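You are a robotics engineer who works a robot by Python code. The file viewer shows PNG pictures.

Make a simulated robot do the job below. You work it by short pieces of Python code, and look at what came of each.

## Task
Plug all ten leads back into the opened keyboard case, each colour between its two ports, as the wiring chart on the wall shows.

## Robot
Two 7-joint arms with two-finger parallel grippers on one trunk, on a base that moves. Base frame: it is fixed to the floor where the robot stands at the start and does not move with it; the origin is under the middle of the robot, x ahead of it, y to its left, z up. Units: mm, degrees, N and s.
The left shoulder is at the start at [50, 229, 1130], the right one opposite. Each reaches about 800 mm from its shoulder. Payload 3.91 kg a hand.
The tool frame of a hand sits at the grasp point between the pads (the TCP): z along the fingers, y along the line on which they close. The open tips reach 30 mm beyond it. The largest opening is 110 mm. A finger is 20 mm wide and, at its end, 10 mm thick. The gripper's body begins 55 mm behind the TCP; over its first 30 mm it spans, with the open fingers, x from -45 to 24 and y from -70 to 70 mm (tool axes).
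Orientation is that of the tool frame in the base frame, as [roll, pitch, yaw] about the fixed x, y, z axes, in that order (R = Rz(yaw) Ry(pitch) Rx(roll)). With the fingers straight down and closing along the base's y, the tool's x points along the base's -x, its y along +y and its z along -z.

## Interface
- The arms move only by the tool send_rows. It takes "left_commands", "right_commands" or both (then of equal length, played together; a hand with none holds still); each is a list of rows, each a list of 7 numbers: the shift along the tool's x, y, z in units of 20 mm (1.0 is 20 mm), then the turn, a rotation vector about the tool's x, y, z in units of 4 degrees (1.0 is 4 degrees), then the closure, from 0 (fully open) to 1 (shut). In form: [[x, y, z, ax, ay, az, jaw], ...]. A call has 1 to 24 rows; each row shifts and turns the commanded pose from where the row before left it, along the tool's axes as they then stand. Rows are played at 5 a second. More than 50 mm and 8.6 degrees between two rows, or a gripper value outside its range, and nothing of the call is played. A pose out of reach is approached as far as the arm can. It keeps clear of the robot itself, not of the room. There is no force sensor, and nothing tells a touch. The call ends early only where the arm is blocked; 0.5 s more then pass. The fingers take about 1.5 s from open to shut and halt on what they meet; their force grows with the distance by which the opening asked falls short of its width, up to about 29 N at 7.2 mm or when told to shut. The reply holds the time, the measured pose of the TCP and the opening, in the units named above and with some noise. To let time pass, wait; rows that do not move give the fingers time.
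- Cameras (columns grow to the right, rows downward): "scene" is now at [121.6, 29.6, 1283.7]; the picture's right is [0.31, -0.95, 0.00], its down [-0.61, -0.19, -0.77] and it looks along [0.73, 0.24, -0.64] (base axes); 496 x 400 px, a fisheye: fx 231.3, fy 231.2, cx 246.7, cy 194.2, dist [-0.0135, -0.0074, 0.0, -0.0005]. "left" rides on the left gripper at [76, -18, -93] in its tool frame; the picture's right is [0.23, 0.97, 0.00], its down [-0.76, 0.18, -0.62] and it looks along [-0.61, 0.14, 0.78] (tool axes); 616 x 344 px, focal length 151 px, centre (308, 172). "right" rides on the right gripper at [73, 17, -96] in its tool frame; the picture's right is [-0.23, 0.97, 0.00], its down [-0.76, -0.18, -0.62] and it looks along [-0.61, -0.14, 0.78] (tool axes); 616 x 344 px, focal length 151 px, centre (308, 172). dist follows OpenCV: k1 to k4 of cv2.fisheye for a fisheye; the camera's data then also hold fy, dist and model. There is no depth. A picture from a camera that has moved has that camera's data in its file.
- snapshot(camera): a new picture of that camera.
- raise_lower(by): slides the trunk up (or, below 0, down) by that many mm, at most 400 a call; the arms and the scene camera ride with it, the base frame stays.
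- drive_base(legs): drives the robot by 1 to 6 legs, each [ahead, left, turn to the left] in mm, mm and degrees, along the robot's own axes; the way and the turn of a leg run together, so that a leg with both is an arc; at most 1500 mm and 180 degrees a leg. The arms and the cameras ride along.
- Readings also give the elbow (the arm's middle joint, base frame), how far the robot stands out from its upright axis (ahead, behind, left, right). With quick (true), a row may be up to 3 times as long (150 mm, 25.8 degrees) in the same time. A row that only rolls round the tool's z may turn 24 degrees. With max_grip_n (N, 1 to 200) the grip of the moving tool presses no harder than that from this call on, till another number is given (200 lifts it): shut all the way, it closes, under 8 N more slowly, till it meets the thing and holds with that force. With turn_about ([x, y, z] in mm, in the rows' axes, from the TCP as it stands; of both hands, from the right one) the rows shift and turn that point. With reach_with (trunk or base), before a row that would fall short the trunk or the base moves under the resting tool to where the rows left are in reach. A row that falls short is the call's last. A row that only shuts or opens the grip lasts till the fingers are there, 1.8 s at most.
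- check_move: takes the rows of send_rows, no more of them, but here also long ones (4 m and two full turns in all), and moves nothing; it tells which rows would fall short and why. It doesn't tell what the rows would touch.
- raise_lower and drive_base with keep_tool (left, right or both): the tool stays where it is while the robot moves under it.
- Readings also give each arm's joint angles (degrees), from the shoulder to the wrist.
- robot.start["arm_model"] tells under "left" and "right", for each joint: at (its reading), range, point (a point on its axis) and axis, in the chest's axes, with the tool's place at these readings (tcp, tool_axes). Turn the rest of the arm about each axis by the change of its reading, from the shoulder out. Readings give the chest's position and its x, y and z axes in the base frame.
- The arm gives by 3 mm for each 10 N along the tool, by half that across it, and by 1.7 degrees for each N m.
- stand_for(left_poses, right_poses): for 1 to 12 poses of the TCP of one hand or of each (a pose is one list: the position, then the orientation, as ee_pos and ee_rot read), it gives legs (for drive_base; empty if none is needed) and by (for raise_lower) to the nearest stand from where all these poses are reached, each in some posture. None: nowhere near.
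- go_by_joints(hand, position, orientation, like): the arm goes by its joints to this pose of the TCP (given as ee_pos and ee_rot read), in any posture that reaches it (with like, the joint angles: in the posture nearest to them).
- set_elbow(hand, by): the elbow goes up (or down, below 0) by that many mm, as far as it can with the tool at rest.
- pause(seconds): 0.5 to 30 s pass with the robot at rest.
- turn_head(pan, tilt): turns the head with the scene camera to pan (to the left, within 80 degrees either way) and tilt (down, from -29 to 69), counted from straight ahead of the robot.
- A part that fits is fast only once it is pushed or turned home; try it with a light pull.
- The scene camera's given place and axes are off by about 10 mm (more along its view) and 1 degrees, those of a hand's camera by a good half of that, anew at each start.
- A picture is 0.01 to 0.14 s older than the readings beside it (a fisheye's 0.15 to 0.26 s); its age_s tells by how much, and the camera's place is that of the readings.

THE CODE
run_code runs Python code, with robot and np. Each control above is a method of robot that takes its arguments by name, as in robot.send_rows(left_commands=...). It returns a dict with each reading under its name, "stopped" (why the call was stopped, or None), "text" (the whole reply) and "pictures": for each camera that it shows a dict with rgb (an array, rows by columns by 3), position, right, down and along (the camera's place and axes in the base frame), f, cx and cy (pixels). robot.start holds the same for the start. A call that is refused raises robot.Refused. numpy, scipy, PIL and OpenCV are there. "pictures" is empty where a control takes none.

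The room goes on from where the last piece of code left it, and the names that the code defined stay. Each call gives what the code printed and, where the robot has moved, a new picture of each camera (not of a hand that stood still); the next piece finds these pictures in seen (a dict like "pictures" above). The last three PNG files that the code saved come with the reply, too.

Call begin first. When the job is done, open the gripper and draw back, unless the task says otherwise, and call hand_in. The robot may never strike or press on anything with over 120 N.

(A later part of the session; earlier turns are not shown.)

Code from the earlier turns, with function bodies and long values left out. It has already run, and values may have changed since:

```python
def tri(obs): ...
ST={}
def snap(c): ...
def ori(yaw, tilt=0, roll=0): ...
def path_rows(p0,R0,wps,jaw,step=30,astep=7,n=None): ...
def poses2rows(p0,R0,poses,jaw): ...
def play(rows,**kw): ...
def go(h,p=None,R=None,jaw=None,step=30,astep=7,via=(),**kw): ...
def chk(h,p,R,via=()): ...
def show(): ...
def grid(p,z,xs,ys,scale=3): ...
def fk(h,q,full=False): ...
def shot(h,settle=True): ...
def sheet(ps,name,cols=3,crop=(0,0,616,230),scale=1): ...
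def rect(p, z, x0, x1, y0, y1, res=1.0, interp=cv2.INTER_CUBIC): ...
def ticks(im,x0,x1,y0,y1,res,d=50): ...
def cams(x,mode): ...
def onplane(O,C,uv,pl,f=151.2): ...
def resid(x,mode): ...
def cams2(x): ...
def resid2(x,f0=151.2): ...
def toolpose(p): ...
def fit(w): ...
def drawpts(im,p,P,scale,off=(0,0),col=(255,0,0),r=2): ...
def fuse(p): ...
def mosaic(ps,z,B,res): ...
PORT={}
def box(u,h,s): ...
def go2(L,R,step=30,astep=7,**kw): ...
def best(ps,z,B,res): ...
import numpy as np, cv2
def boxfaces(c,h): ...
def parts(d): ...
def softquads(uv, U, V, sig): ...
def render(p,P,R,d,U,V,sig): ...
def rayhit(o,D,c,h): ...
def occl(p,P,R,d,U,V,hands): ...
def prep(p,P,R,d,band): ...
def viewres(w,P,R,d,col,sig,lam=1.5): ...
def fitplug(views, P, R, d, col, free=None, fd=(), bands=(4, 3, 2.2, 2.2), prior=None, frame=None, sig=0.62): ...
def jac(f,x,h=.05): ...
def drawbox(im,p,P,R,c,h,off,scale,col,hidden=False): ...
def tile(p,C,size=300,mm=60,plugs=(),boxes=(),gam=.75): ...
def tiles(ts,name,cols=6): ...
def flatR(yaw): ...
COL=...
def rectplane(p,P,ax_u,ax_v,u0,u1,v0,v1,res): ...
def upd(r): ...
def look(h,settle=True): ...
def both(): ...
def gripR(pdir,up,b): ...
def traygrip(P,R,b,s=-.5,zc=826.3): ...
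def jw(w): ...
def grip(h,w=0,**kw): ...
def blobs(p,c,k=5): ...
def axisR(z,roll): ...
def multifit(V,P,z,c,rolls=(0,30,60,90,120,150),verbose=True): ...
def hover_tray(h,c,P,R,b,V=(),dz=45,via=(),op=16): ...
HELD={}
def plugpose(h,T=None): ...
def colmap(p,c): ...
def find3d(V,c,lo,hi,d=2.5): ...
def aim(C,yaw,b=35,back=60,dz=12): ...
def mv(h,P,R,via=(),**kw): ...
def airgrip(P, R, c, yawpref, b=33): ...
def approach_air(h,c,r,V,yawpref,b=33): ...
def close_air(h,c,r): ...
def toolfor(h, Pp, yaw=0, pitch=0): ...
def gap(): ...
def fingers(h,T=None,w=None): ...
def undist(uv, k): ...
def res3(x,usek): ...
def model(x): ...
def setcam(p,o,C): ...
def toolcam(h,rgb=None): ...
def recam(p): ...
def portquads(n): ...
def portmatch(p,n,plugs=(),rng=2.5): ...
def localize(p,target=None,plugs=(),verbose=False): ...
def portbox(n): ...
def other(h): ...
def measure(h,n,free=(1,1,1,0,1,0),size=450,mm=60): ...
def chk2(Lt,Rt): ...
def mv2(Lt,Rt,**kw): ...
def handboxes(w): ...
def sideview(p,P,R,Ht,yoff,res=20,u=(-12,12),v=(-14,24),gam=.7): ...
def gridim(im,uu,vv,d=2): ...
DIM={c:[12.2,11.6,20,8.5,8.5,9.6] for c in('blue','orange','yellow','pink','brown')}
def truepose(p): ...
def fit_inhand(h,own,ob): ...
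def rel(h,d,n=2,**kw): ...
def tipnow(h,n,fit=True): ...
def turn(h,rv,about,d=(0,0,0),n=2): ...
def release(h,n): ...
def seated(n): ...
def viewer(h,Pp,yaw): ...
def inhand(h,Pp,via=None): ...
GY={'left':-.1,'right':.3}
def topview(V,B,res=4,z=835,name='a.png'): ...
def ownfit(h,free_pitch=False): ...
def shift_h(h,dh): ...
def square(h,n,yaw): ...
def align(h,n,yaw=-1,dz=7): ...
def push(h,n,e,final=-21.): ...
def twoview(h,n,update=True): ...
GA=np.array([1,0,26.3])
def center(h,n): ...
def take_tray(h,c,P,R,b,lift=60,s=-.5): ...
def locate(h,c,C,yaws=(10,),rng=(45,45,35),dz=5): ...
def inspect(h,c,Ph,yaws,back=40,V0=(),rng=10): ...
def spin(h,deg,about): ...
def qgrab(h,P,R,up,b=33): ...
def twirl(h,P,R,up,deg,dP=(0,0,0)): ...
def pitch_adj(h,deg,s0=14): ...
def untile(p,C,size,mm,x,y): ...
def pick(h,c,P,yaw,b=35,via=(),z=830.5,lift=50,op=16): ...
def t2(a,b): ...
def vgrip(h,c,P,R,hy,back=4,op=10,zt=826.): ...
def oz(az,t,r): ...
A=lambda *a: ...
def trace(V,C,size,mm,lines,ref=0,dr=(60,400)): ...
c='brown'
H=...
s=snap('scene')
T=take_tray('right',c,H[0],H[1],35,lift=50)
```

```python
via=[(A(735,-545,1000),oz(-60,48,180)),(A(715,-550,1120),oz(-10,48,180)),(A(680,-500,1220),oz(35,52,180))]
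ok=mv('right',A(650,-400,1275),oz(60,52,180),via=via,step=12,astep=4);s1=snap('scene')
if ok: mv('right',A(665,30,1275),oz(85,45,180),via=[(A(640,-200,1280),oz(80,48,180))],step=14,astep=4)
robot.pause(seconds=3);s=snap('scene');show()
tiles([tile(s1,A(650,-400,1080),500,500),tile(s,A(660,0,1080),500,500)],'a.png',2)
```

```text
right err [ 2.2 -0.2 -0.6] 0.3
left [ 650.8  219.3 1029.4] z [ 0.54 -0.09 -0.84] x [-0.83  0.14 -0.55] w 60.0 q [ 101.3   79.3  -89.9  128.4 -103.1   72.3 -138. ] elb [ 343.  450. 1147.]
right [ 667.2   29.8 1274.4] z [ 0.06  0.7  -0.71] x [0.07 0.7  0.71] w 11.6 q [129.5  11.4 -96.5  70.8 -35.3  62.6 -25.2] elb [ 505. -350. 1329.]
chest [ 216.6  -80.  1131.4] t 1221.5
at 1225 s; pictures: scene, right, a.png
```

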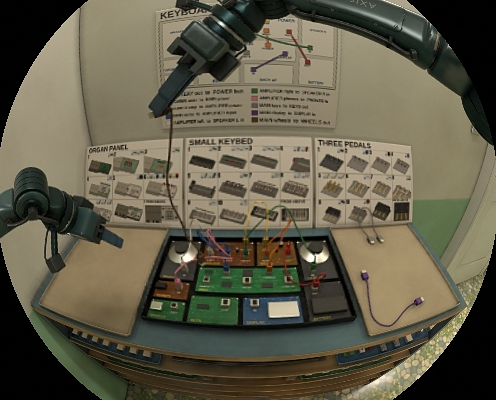

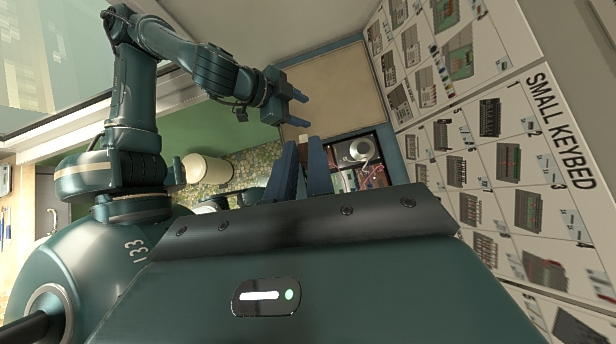

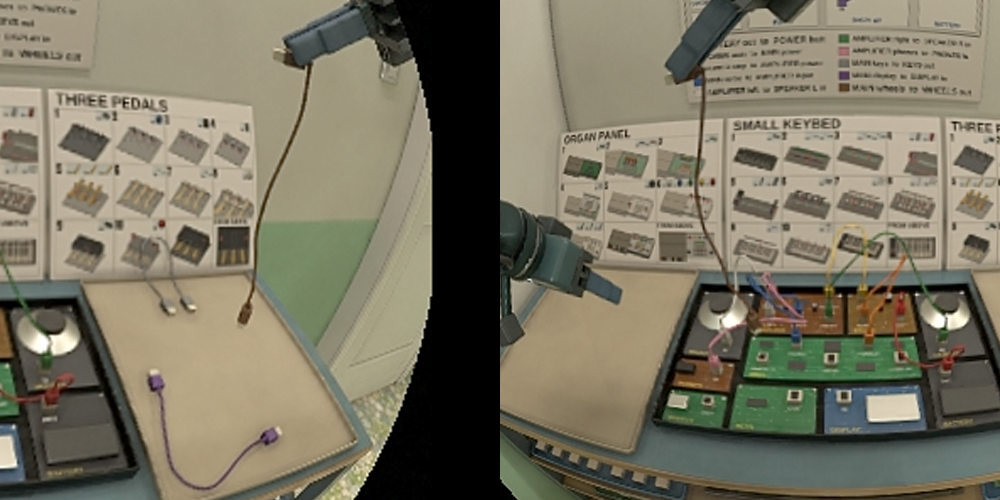

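```python
rel('right',[0,0,25],n=6);robot.pause(seconds=3)
C=A(675,20,965);V=[]
for y in(-40,0):
    if mv('left',*aim(C,y,back=65,dz=15),jaw=jw(80)): V.append(look('left'))
s=snap('scene')
tiles([tile(v,C,500,140) for v in V+[s]],'a.png',3)
```

```text
at 1234 s; pictures: scene, right, left, a.png
```

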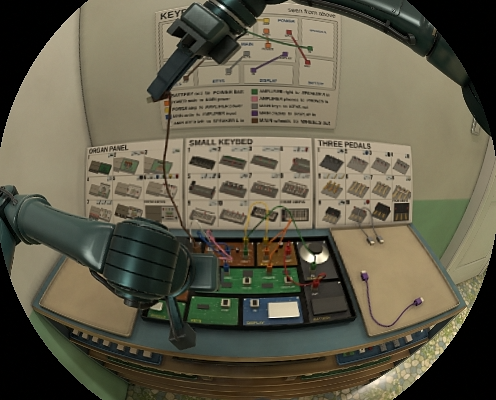

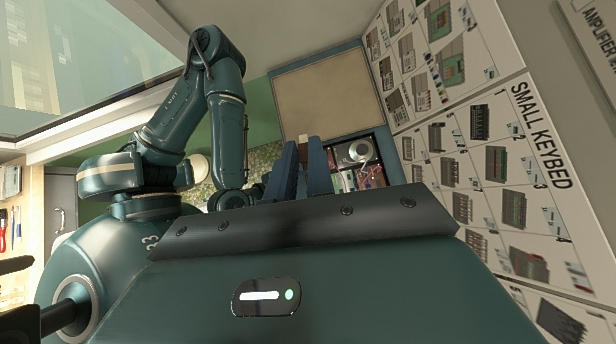

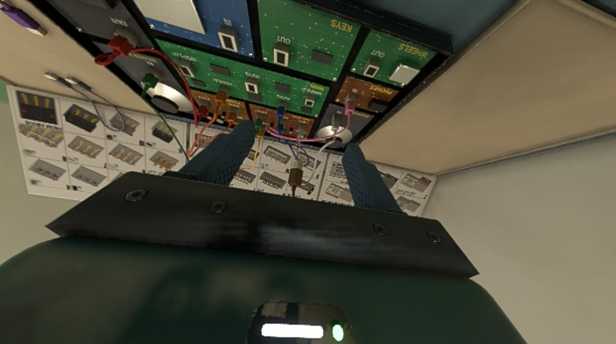

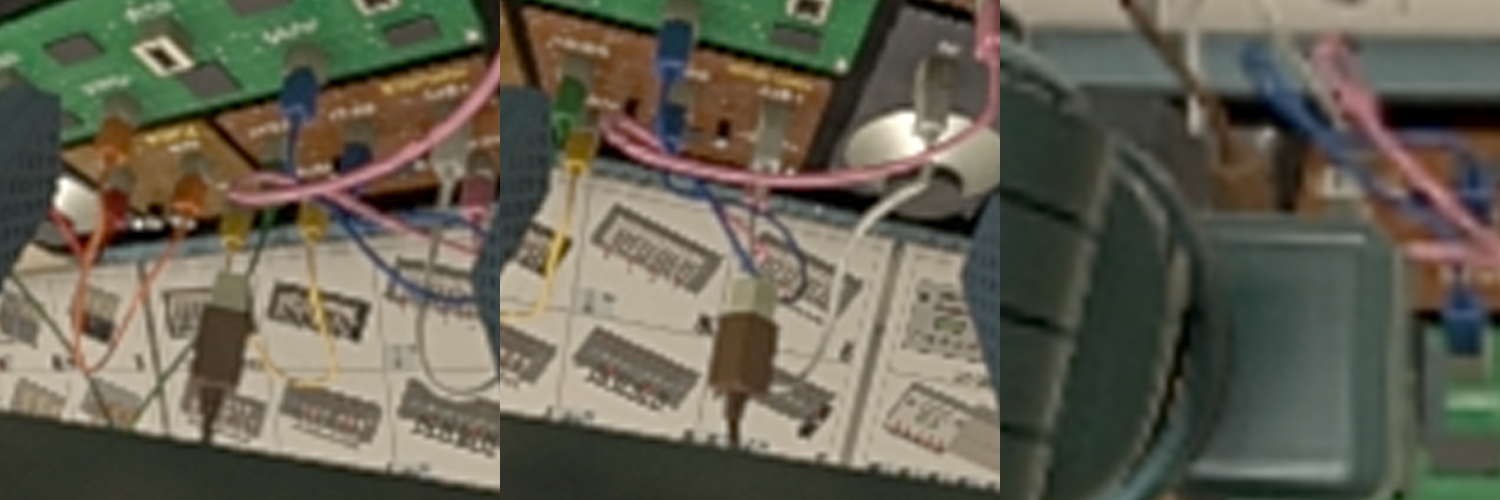

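```python
Ph,res=tri([untile(V[0],C,500,140,222,345),untile(V[1],C,500,140,243,350)]);print(Ph,res)
r,V=inspect('left',c,Ph,(0,-25,-48),rng=7)
print(r[0].round(1),r[1].round(2),r[3])
tiles([tile(v,r[0],400,70,plugs=[r[:3]]) for v in V],'a.png',3)
```

```text
[666.26432597  22.12178928 994.62148892] [array([-0. ,  0.1]), array([ 0. , -0.1])]
blob [ 665.5   22.6 1001.4] -0.9
[666.5  22.3 995.7] z [-0.08  0.06 -1.  ] x [ 0.78 -0.62 -0.1 ] 10.18
[666.5  22.2 995.7] z [-0.08  0.06 -1.  ] x [ 0.78 -0.62 -0.1 ] 10.19
[666.5  22.2 995.7] z [-0.08  0.06 -1.  ] x [ 0.78 -0.62 -0.1 ] 10.21
[667.5  22.5 995.3] z [-0.09  0.07 -0.99] x [ 0.94 -0.32 -0.11] 11.69
[666.5  22.3 995.7] [[ 0.78 -0.63 -0.08]
 [-0.62 -0.78  0.06]
 [-0.1   0.   -1.  ]] 10.175368935631036
at 1239 s; pictures: scene, left, a.png
```

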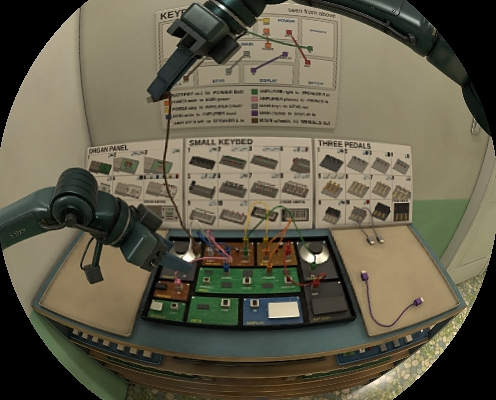

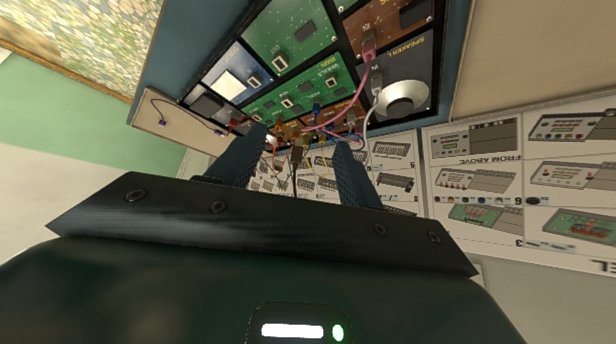

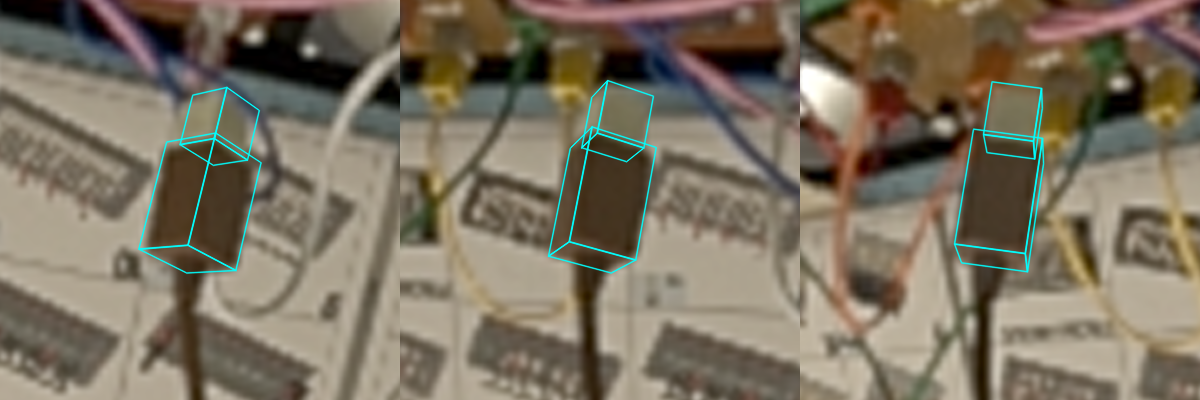

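```python
mv('left',*aim(r[0],-20,back=75,dz=15),jaw=jw(80))
Pj=plugpose('right')[0]-plugpose('right')[1][:,2]*17
print(spin('right',-50,Pj));rel('right',[0,0,-20],n=5);robot.pause(seconds=4)
C=r[0]+[0,0,-20];V=[look('left')]
if mv('left',*aim(C,10,back=65,dz=15)): V.append(look('left'))
Ph,sc=find3d(V,c,C-[25,25,8],C+[25,25,12]);print(Ph,sc);s=snap('scene')
tiles([tile(v,Ph,500,140) for v in V]+[tile(s,Ph+[0,0,120],500,400)],'a.png',3)
```

```text
True
[666.45109738  22.25353923 980.20739177] -0.6840701969892573
at 1251 s; pictures: scene, right, left, a.png
```

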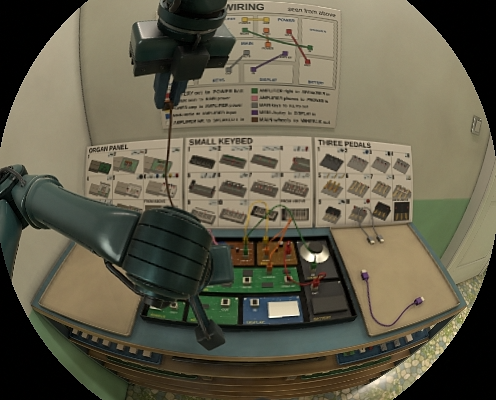

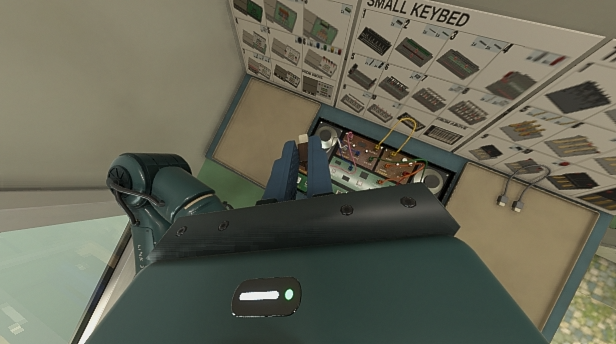

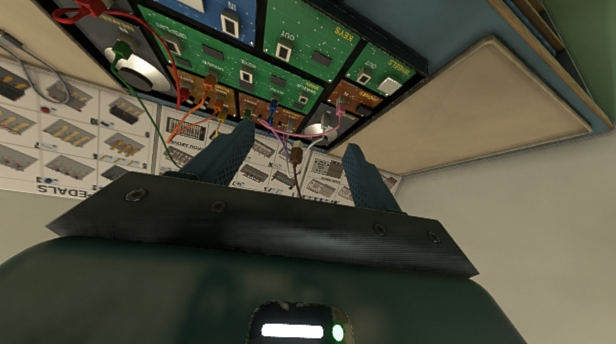

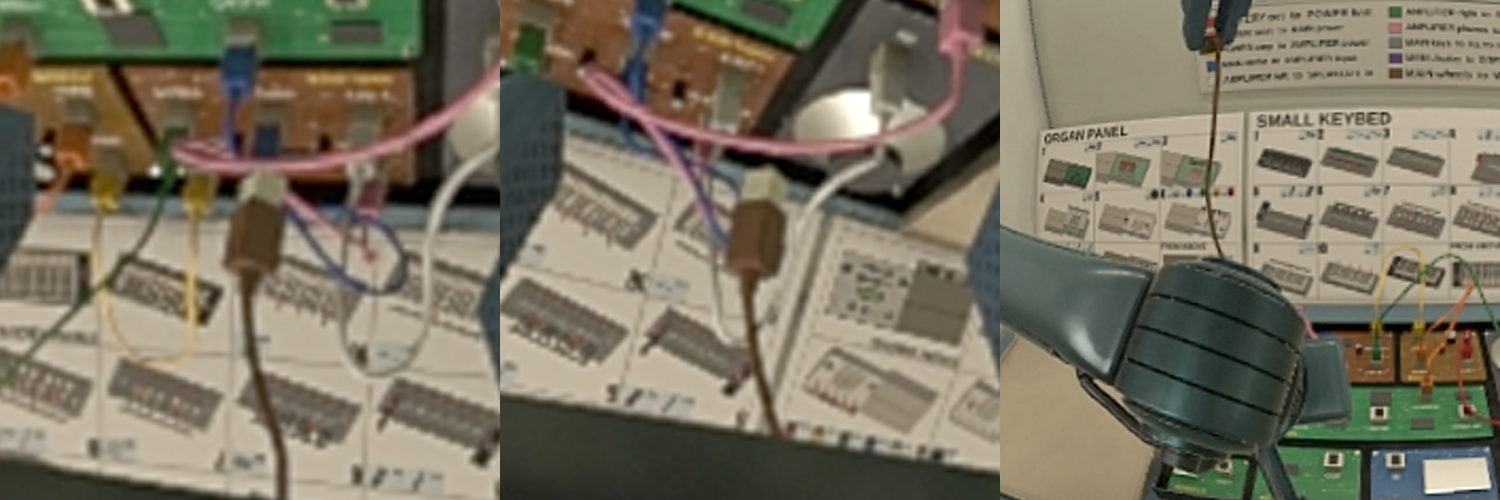

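```python
for C_ in [A(666,22,975),A(680,120,975),A(700,190,975)]:
    R_=ori(52,36);print(C_,chk('left',C_-R_@GA,R_,via=[aim(C_,35,back=45,dz=8),aim(C_,52,back=45,dz=8)])['text'][:250])
```

```text
[666.  22. 975.] every row is in reach
[680. 120. 975.] every row is in reach
[700. 190. 975.] every row is in reach
at 1251 s; pictures: scene
```

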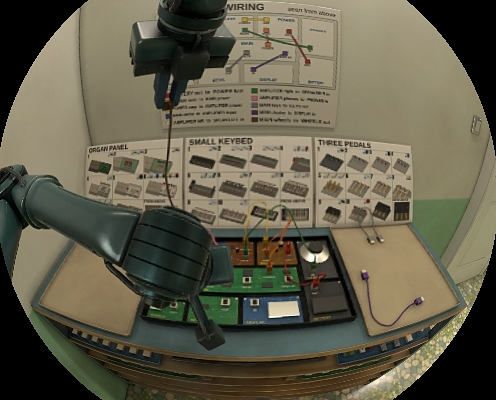

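```python
r,V=inspect('left',c,Ph+[0,0,-3],(10,32,55),rng=6)
print(r[0].round(1),r[1].round(2),r[3])
T0=[tile(v,r[0],400,70,plugs=[r[:3]]) for v in V]
r2,T=approach_air('left',c,r,V,50)
if r2[3]<14: T.append(close_air('left',c,r2));print(HELD['left']['g'])
tiles(T0+T,'a.png',3)
```

```text
left err [-2.1 -1.6 -0.8] 0.5
blob [666.7  22.5 980. ] -0.7
[666.   22.5 976.7] z [ 0.02  0.02 -1.  ] x [ 0.73 -0.69 -0.01] 9.04
[666.   22.5 976.7] z [ 0.02  0.03 -1.  ] x [ 0.73 -0.69 -0.01] 9.06
[666.   22.5 976.6] z [ 0.02  0.03 -1.  ] x [ 0.73 -0.69 -0.01] 9.07
[666.   22.5 976.6] z [ 0.02  0.03 -1.  ] x [ 0.73 -0.69 -0.01] 9.07
[666.   22.5 976.7] [[ 0.73 -0.69  0.02]
 [-0.69 -0.73  0.02]
 [-0.01 -0.03 -1.  ]] 9.040236263403973
yaw 47
moved [ 0.1  0.1 -0.2] 8.5
in hand [ 1.2 -0.6 26.7] 7.2
left width 11.5
[ 1.18694862  0.         26.71483224]
at 1261 s; pictures: scene, left, a.png
```

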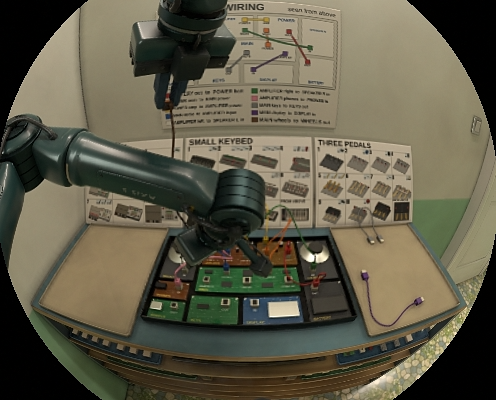

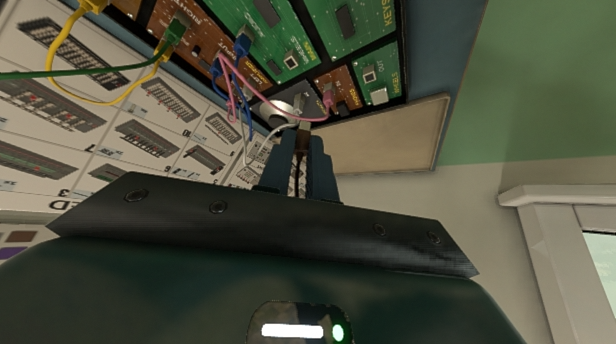

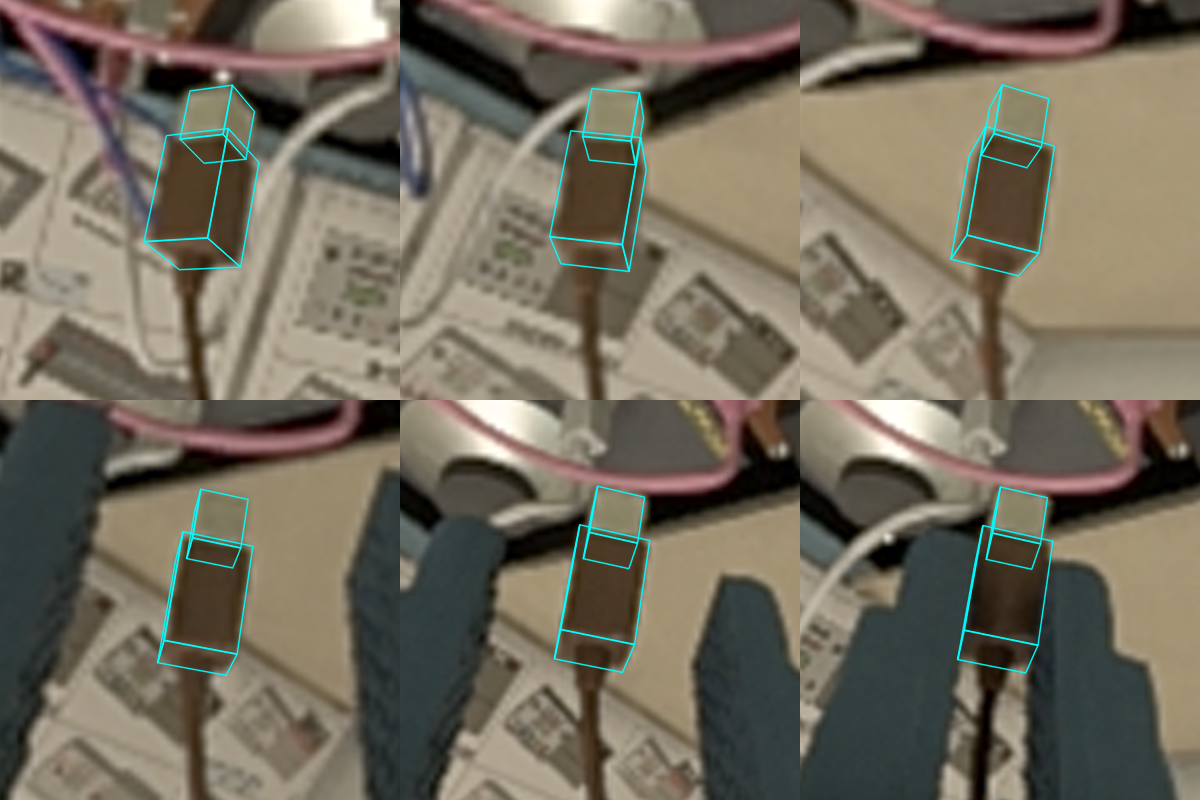

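```python
T=[]
seq=[(toolfor('left',[660,85,985],12),(A(660,-30,1190),oz(28,42,130))),
     (toolfor('left',[660,105,985],0),(A(655,-75,1085),oz(15,38,60))),
     (toolfor('left',[660,105,985],0),toolfor('right',[660,-75,990],0))]
for L_,R_ in seq:
    if not mv2(L_,R_,step=14,astep=5): break
    s=snap('scene');T.append(tile(s,A(650,10,1080),400,500))
tiles(T,'a.png',3);show()
```

```text
left [ 646.8  104.4 1007.7] z [ 0.55  0.   -0.84] x [-0.84  0.   -0.55] w 11.4 q [ 121.    52.  -116.   132.4 -110.5   70.9  -95.9] elb [ 446.  382. 1230.]
right [ 637.6  -75.9 1008.8] z [ 0.57 -0.   -0.82] x [-0.82  0.   -0.57] w 11.6 q [ 141.5   -0.2 -128.5  117.   -91.1   48.5  -68.1] elb [ 469. -293. 1367.]
chest [ 215.1  -80.  1131.1] t 1269.6
at 1270 s; pictures: scene, right, left, a.png
```

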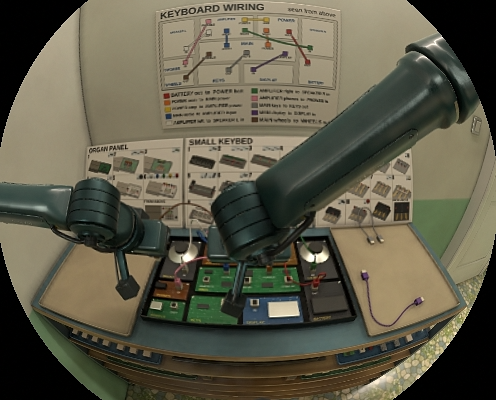

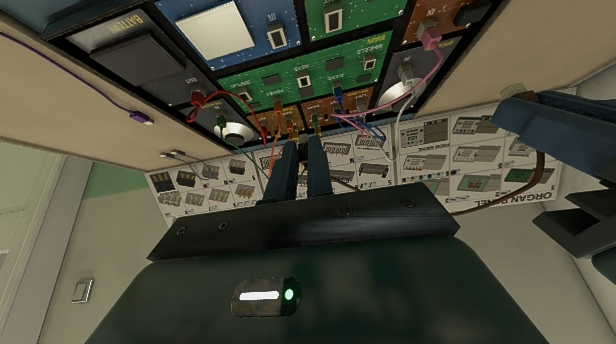

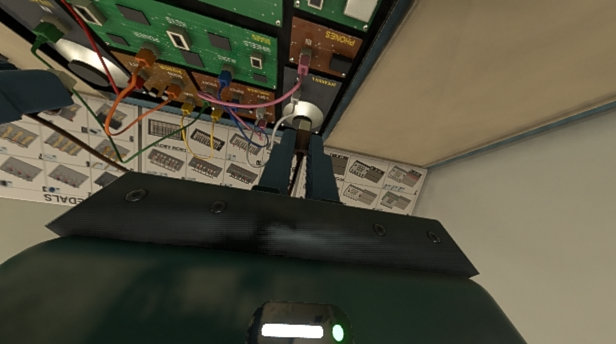

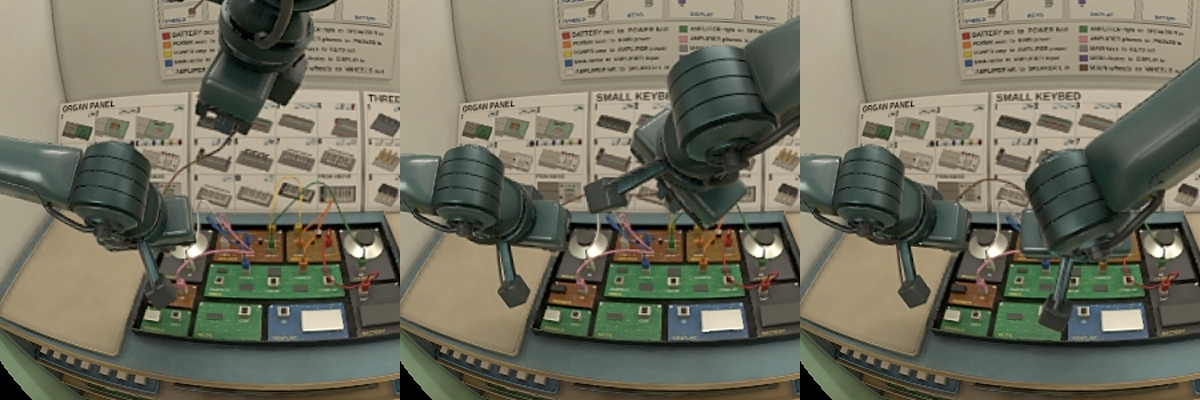

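```python
T=inhand('right',[630,-65,1015]);T+=inhand('left',[628,110,1015])
tiles([cv2.resize(t,(400,400)) for t in T],'a.png',3);print(gap())
```

```text
right loc [ 0.3 -0.4  0.1 -0.  -0.  -0. ] 4 rms 0.04 []
left loc [ 0.4 -0.2  0.2 -0.  -0.   0. ] 3 rms 0.08 []
g [-7.47 -4.58 30.19] was [-7.2  0.  29.8] b 34.8 cost 8.7
left loc [ 0.4 -1.   0.2 -0.1 -0.  -0. ] 2 rms 0.08 []
right loc [ 0.5 -0.2  0.  -0.  -0.  -0. ] 3 rms 0.06 []
g [ 1.57 -0.23 26.73] was [ 1.2  0.  26.7] b 35.1 cost 7.5
185.0
at 1274 s; pictures: scene, right, left, a.png
```

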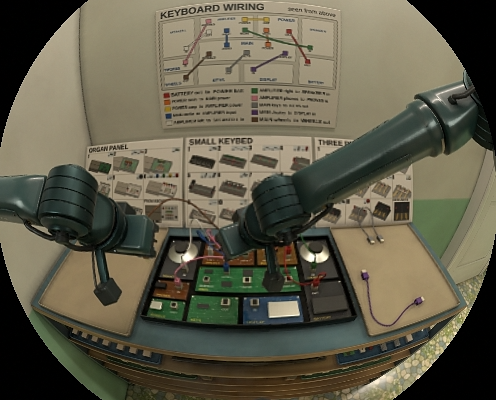

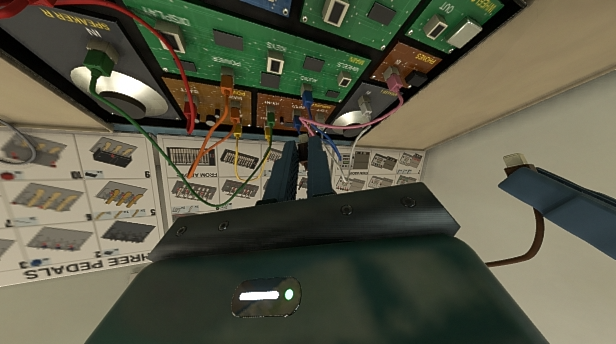

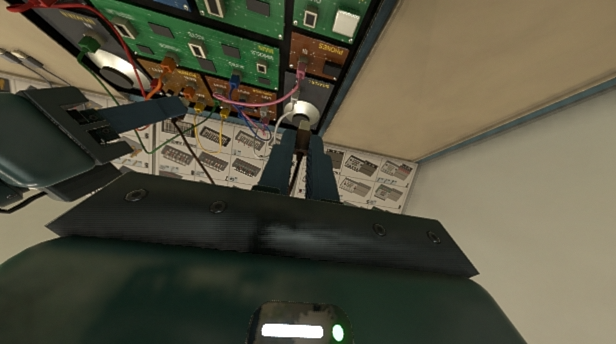

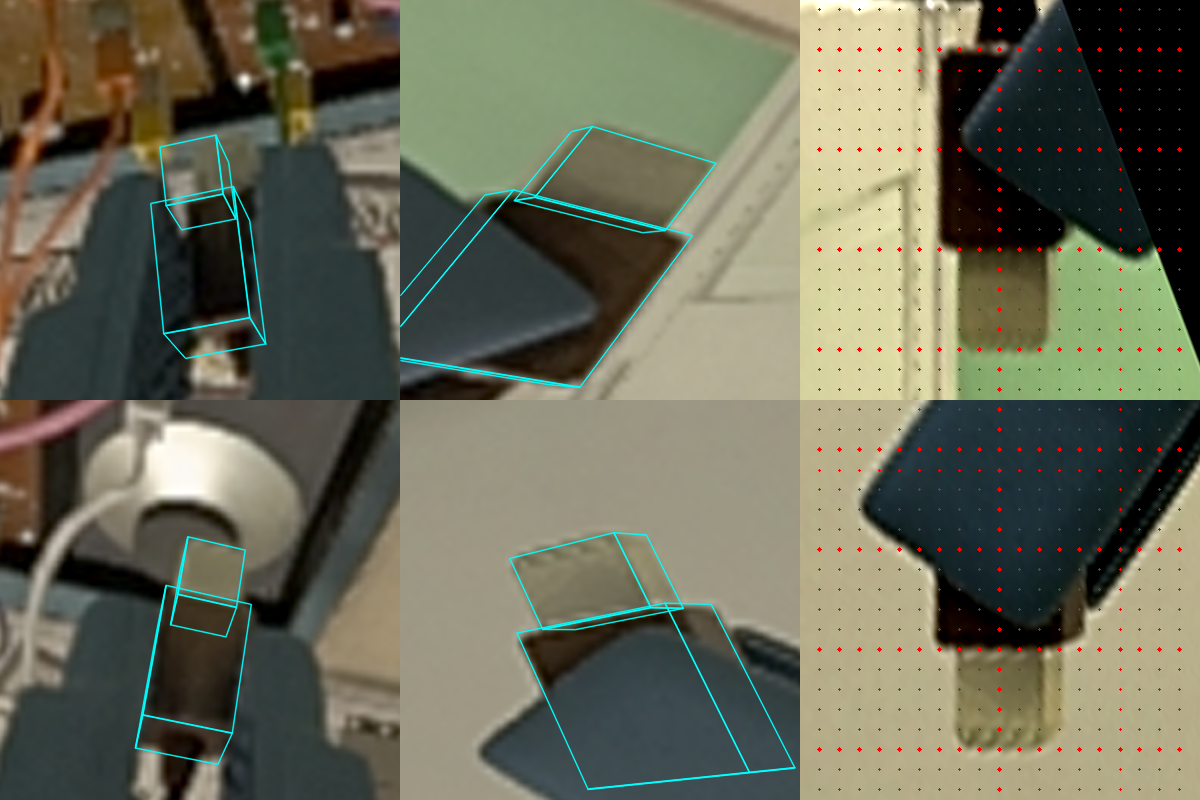

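```python
def fit_inhand(h,own,ob):
    HELD[h]['g'][1]=GY[h]
    for p in(own,ob): localize(p,None,[plugpose(k) for k in HELD])
    Ht=truepose(own);Ho=truepose(ob)
    for p in(own,ob): p['hands']=[(*Ht,own['w']),(*Ho,ob['w'])]
    P,R,d=plugpose(h,Ht);c=HELD[h]['c']
    r=fitplug([own,ob],P,R,d,COL[c],free=[1,0,1,0,1,0],frame=Ht[1],bands=(5,4,3,2.2,2.2))
    g=Ht[1].T@(r[0]-Ht[0]);Rr=Ht[1].T@r[1];print('g',g.round(2),'was',HELD[h]['g'].round(1),'b',np.degrees(np.arctan2(Rr[0,2],Rr[2,2])).round(1),'cost',round(r[3],1))
    HELD[h]['g']=g;HELD[h]['R']=Rr
    hw=d[3]/2 if abs(Rr[1,0])>.5 else d[4]/2
    im,uu,vv=sideview(ob,r[0],r[1],Ht,hw,res=10,u=(-20,20),v=(-15,25))
    tip=r[0]+r[1][:,2]*12
    return [tile(own,tip,400,60,plugs=[r[:3]]),tile(ob,tip,400,50,plugs=[r[:3]]),gridim(im,uu,vv)]
HELD['right']['g']=A(-7.2,.3,29.8)
T=inhand('right',[635,-65,1012])
tiles([cv2.resize(t,(400,400)) for t in T],'a.png',3);print(gap())
```

```text
right loc [ 0.4 -0.6  0.3 -0.1 -0.1 -0. ] 4 rms 0.03 []
left loc [-0.  -0.4  0.2 -0.  -0.  -0. ] 2 rms 0.06 []
g [-7.19  0.3  29.  ] was [-7.2  0.3 29.8] b 34.9 cost 9.3
190.0
at 1276 s; pictures: scene, right, left, a.png
```

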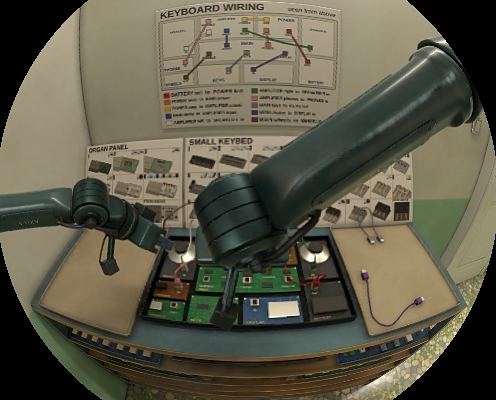

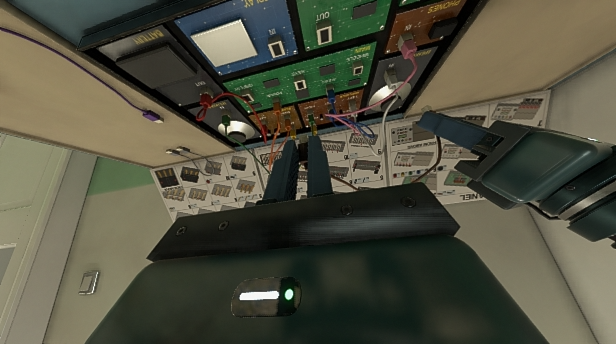

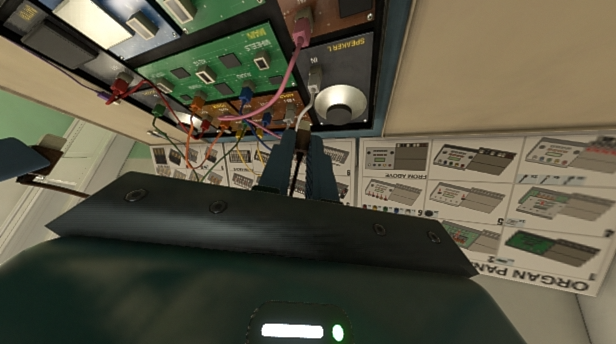

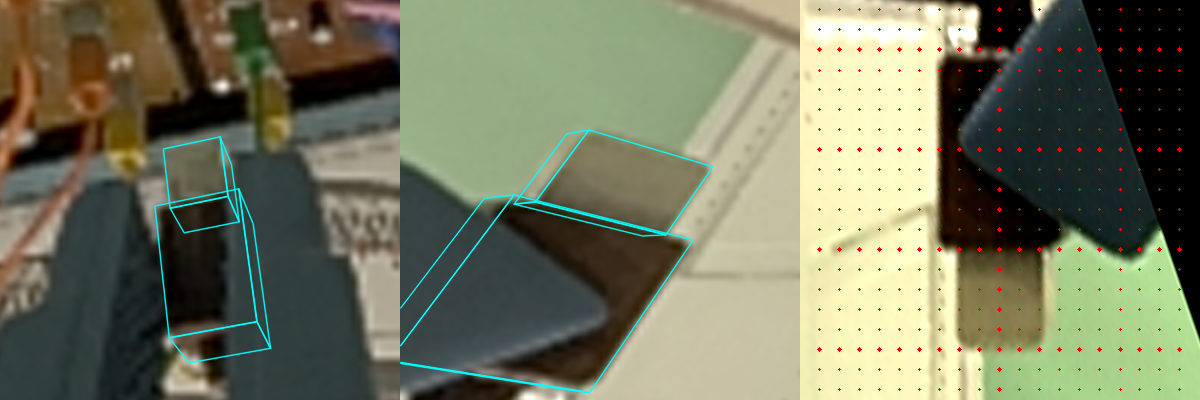

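```python
n='main_wheels'
mv2(toolfor('left',[660,185,975],-18),toolfor('right',[650,0,950],0),step=14)
mv2(toolfor('left',[665,200,945],-18),toolfor('right',[675,27,895],-1),step=10)
a=look('right');b=look('left',False)
go('right',*toolfor('right',PORT[n]+[-6,0,33],-1),step=8)
e,t=align('right',n,yaw=-1);b2=look('left',False)
tiles([tile(a,PORT[n]+[0,0,30],400,160,boxes=portbox(n)),tile(b,A(700,60,900),400,250),t,tile(b2,A(700,60,900),400,250)],'a.png',2)
```

```text
right err [-1.3 -1.6 -0.4] 0.2
right loc [-0.1 -1.   0.2 -0.   0.  -0. ] 5 rms 0.05 [(array([-0.02, -0.02]), np.float64(0.76))]
tip-port [ 0.11 -0.67  7.58] axis [-0.002  0.001 -1.   ] slip [-0.2 -0.7 -0.5]
right loc [ 0.4 -0.6  0.8 -0.  -0.  -0. ] 5 rms 0.06 [(array([-0.04,  0.04]), np.float64(0.71))]
tip-port [0.08 0.31 7.5 ] axis [-0.002  0.001 -1.   ] slip [-0.2 -0.8 -0.5]
at 1284 s; pictures: scene, right, left, a.png
```

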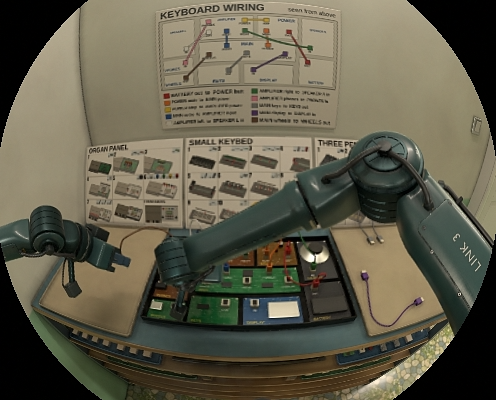

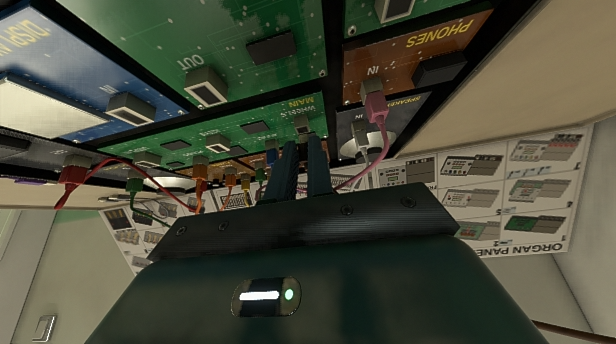

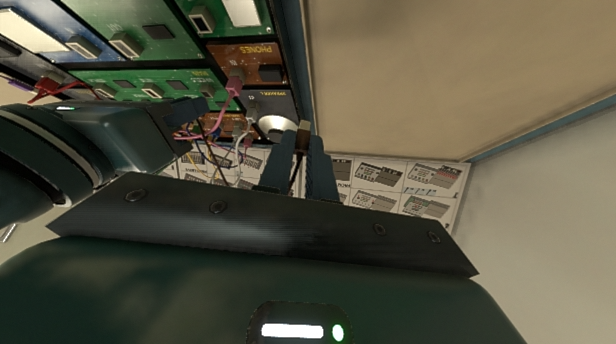

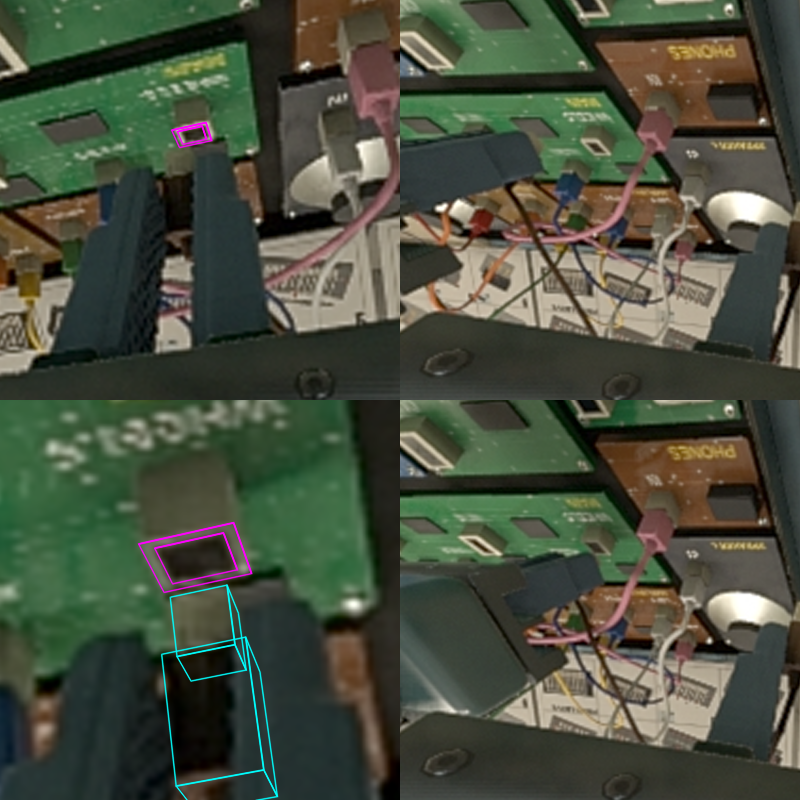

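```python
ok,T=push('right',n,e);print(ok)
tiles(T,'a.png',3)
```

```text
right loc [-0.2 -0.8  0.5 -0.  -0.  -0. ] 4 rms 0.05 []
tip-port [1.1  0.33 1.24] axis [-0.002  0.002 -1.   ] 
right loc [ 0.4 -0.6  1.1 -0.  -0.   0. ] 4 rms 0.07 []
tip-port [ 0.4   0.19 -2.77] axis [ 0.001  0.001 -1.   ] slip [-0.2 -1.9 -0.4]
cmd -12 right loc [-0.3 -1.2  0.5 -0.  -0.  -0. ] 3 rms 0.06 []
tip-port [ 0.39  0.13 -6.08] axis [ 0.01  -0.001 -1.   ] slip [-0.3 -2.6 -0.6]
cmd -17 right loc [ 0.  -1.   0.8 -0.  -0.  -0. ] 3 rms 0.07 []
tip-port [  0.43   0.25 -10.08] axis [ 0.014  0.    -1.   ] slip [-0.4 -1.7 -0.8]
cmd -21.0 right loc [-0.1 -0.7  0.3 -0.  -0.  -0. ] 4 rms 0.05 []
tip-port [  0.48   0.18 -10.15] axis [ 0.018  0.003 -1.   ] slip [-0.4 -1.8 -0.8]
right loc [-0.2 -0.7 -0.  -0.   0.  -0. ] 4 rms 0.06 []
tip-port [  0.33   0.24 -10.02] axis [-0. -0. -1.] 
True
at 1293 s; pictures: scene, right, a.png
```

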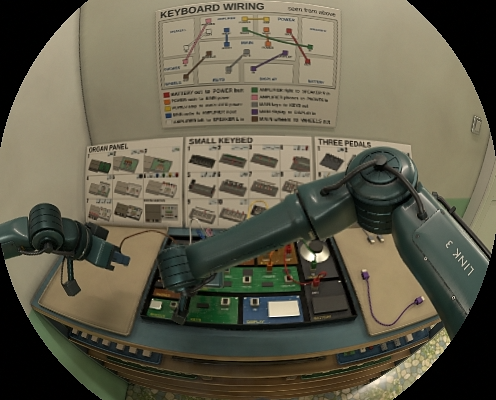

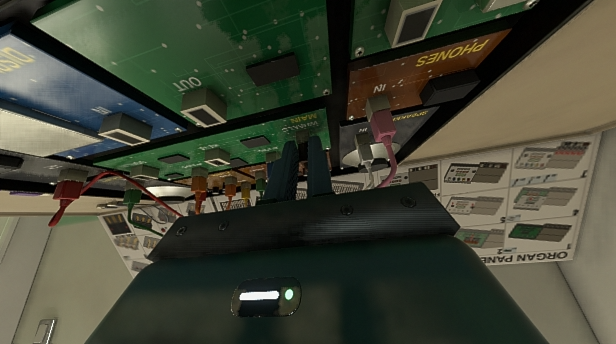

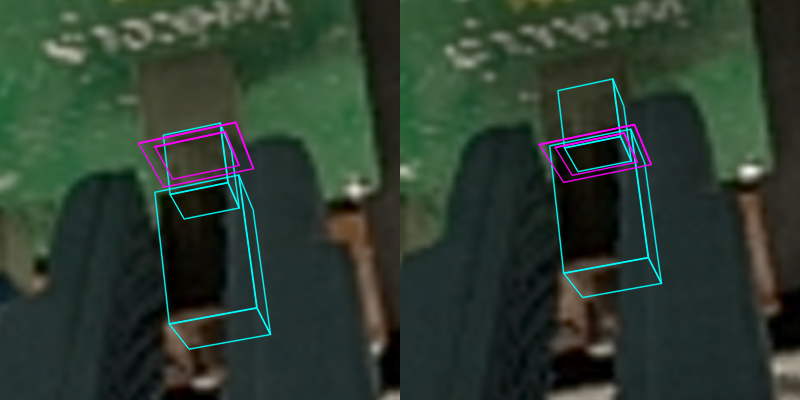

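```python
release('right',n)
Pt,Rt=ST['right'];go('right',Pt-Rt[:,2]*50,Rt,step=12);a=look('right');n0=n
mv('right',A(620,-230,1010),ori(25,32),via=[(A(620,-60,985),ori(10,35))])
n='wheels'
mv('left',*toolfor('left',PORT[n]+[-3,5,65],-1),via=[toolfor('left',[630,150,945],-8)],step=12)
a2=look('left')
e,t=align('left',n,yaw=-1)
tiles([tile(a,PORT[n0]+[0,0,15],400,100,plugs=[seated(n0)]),tile(a2,PORT[n]+[0,0,30],400,200,boxes=portbox(n)),t],'a.png',3)
```

```text
right width 25.8
right err [-0.9  2.1  2.7] 0.3
left loc [ 0.5 -0.5 -0.6 -0.   0.   0. ] 4 rms 0.06 [(array([-0.07, -0.06]), np.float64(0.72))]
tip-port [-0.31 -0.85  6.39] axis [ 0.002  0.001 -1.   ] slip [0.1 0.  0.1]
left loc [ 0.9 -0.6  0.2 -0.1 -0.   0. ] 4 rms 0.07 [(array([-0.06, -0.04]), np.float64(0.71))]
tip-port [ 0.71 -0.    6.44] axis [ 0.001  0.001 -1.   ] slip [0. 0. 0.]
left loc [ 0.5 -0.6 -0.3 -0.  -0.   0. ] 4 rms 0.06 [(array([-0.07, -0.07]), np.float64(0.71))]
tip-port [0.2  0.43 6.43] axis [ 0.002  0.001 -1.   ] slip [0.  0.  0.1]
at 1307 s; pictures: scene, right, left, a.png
```

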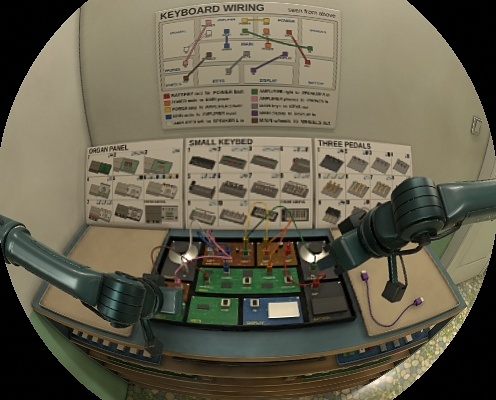

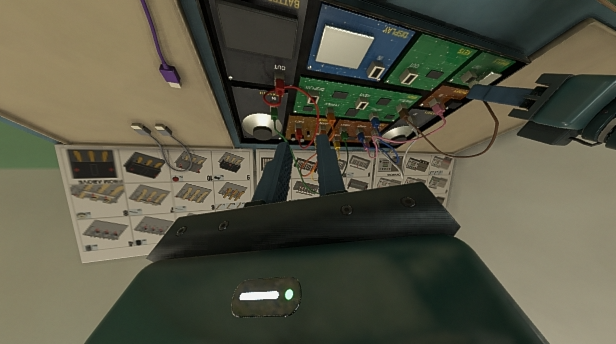

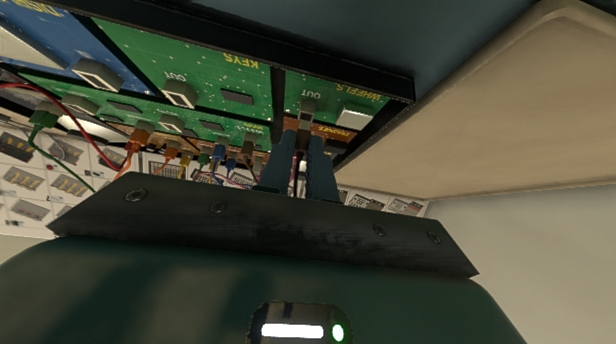

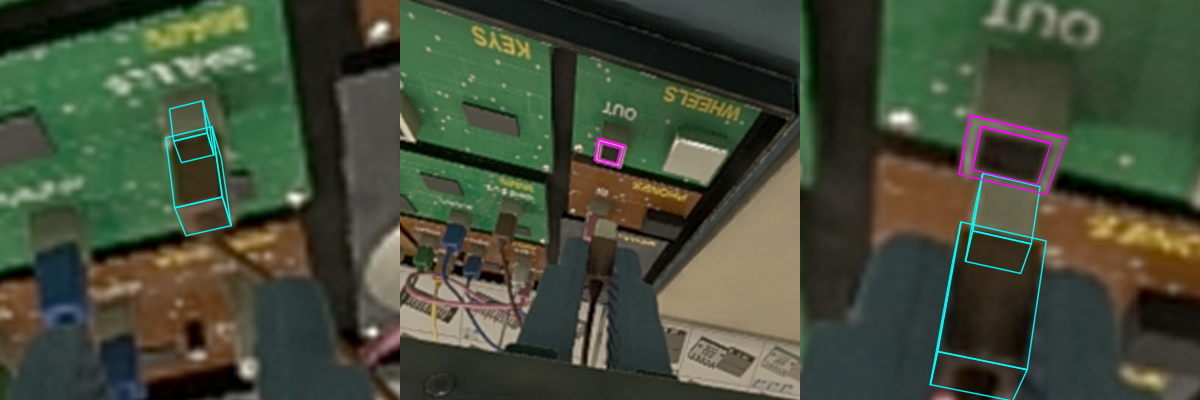

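```python
ok,T=push('left',n,e);print(ok)
if ok:
    release('left',n);Pt,Rt=ST['left'];go('left',Pt-Rt[:,2]*30+[0,0,20],Rt,step=12);a=look('left');T.append(tile(a,PORT[n]+[0,0,15],400,100,plugs=[seated(n)]))
tiles(T,'a.png',3)
```

```text
left loc [ 0.6 -0.2  0.4 -0.  -0.   0. ] 3 rms 0.13 []
tip-port [0.03 0.06 2.27] axis [ 0.001  0.002 -1.   ] 
left loc [ 0.5 -0.3  0.3 -0.  -0.   0. ] 3 rms 0.15 []
tip-port [-0.05  0.76 -3.68] axis [ 0.001  0.002 -1.   ] slip [-0.  -0.1 -0.1]
cmd -12 left loc [ 0.2 -0.4  0.3 -0.  -0.   0. ] 3 rms 0.12 []
tip-port [-0.15  0.72 -8.06] axis [ 0.009  0.002 -1.   ] slip [-0.2 -0.  -0.4]
cmd -17 left loc [ 0.5 -0.1  0.3 -0.  -0.   0.1] 3 rms 0.15 []
tip-port [ -0.02   0.69 -10.4 ] axis [ 0.014  0.002 -1.   ] slip [-0.1 -0.  -0.2]
cmd -21.0 left loc [ 0.2  0.1  0.5 -0.  -0.   0. ] 3 rms 0.16 []
tip-port [  0.31   0.38 -10.5 ] axis [ 0.022  0.005 -1.   ] slip [-0.1 -0.  -0.2]
left loc [ 0.5 -0.   0.6 -0.  -0.   0. ] 3 rms 0.09 []
tip-port [  0.14   0.48 -10.5 ] axis [ 0.003  0.001 -1.   ] 
True
left width 25.3
left err [ 17.   -0.4 -38.3] 0.0
at 1319 s; pictures: scene, left, a.png
```

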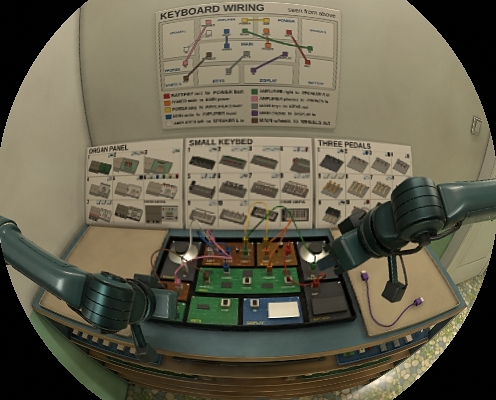

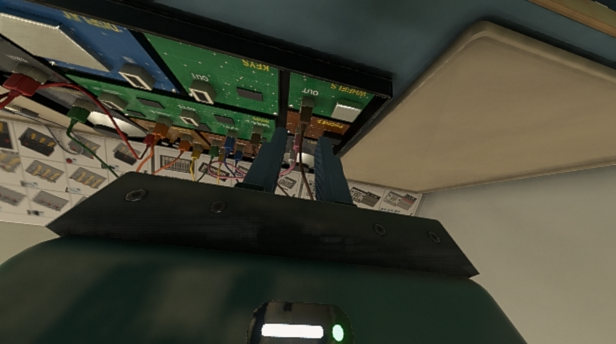

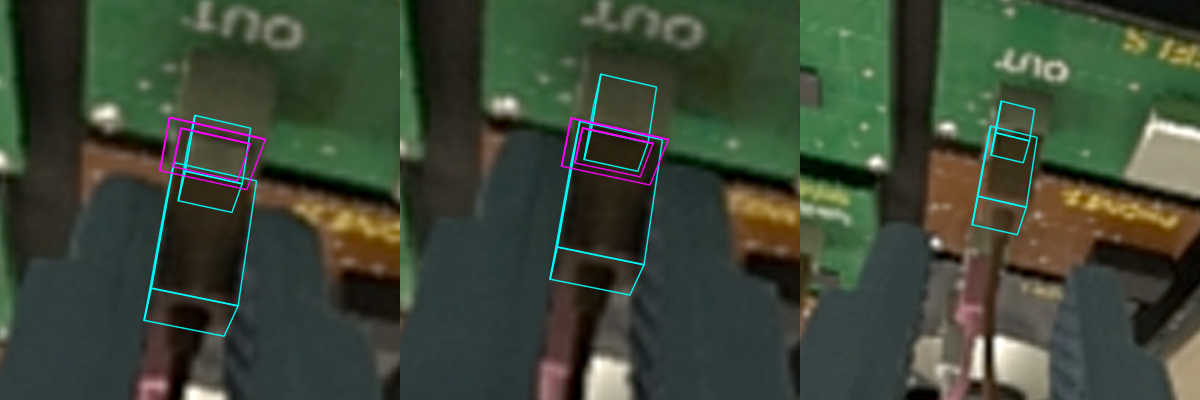

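```python
show()
Pt,Rt=ST['left']
print(chk('left',Pt-Rt[:,2]*15+[0,0,20],Rt)['text'][:300])
print(chk('left',A(610,250,970),ori(-15,28),via=[(Pt+[-3,60,15],Rt)])['text'][:300])
print(robot.start['arm_model']['left'])
```

```text
left [590.   94.8 922.5] z [ 0.58 -0.01 -0.82] x [-0.82  0.02 -0.58] w 25.3 q [ 105.5   50.9 -121.3  143.8 -136.6   75.1  -78. ] elb [ 471.  380. 1180.]
right [ 618.9 -228.6 1013.5] z [ 0.48  0.22 -0.85] x [-0.77 -0.36 -0.53] w 25.8 q [ 125.3   53.7 -118.8  135.4 -103.3   58.1 -119. ] elb [ 433. -544. 1241.]
chest [ 215.1  -80.2 1133.5] t 1318.6
left hand would fall short: row 1 (row 1: joint 4 at its end (1 is at the shoulder); short by 31.0 mm and 0.0 degrees; the last pose is in reach with the trunk moved by -100.0 mm; with reach_with the robot looks for a place from which the rows are in reach)
left hand would fall short: row 1, 2 (row 1: joint 4 at its end (1 is at the shoulder); short by 57.0 mm and 0.0 degrees; another posture of the arm reaches the last pose; with reach_with the robot looks for a place from which the rows are in reach)
{'at': [109.43, 41.12, -84.03, 84.19, -76.69, 109.81, -133.8], 'range': [[-66.0, 170.0], [-23.0, 147.0], [-147.0, 147.0], [2.0, 144.0], [-164.0, 164.0], [-115.0, 115.0], [-172.0, 172.0]], 'point': [[50.0, 164.6, 0.0], [50.0, 229.0, 0.0], [116.1, 290.2, 23.3], [281.9, 417.9, 84.0], [357.3, 367.3, 120.9], [490.2, 228.9, 190.2], [490.2, 228.9, 135.2]], 'axis': [[0.0, -1.0, 0.0], [-0.3327, 0.0, 0.943], [-0.7104, -0.6577, -0.2506], [0.3954, -0.0783, -0.9152], [-0.6512, 0.6788, -0.3394], [0.7214, 0.6925, 0.0009], [-0.001, -0.0002, 1.0]], 'slides': [False, False, False, False, False, False, False], 'tcp': [490.4, 228.9, 0.2], 'tool_axes': [[-1.0, -0.0004, -0.001], [-0.0004, 1.0, 0.0002], [0.001, 0.0002, -1.0]]}
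at 1319 s; pictures: scene
```

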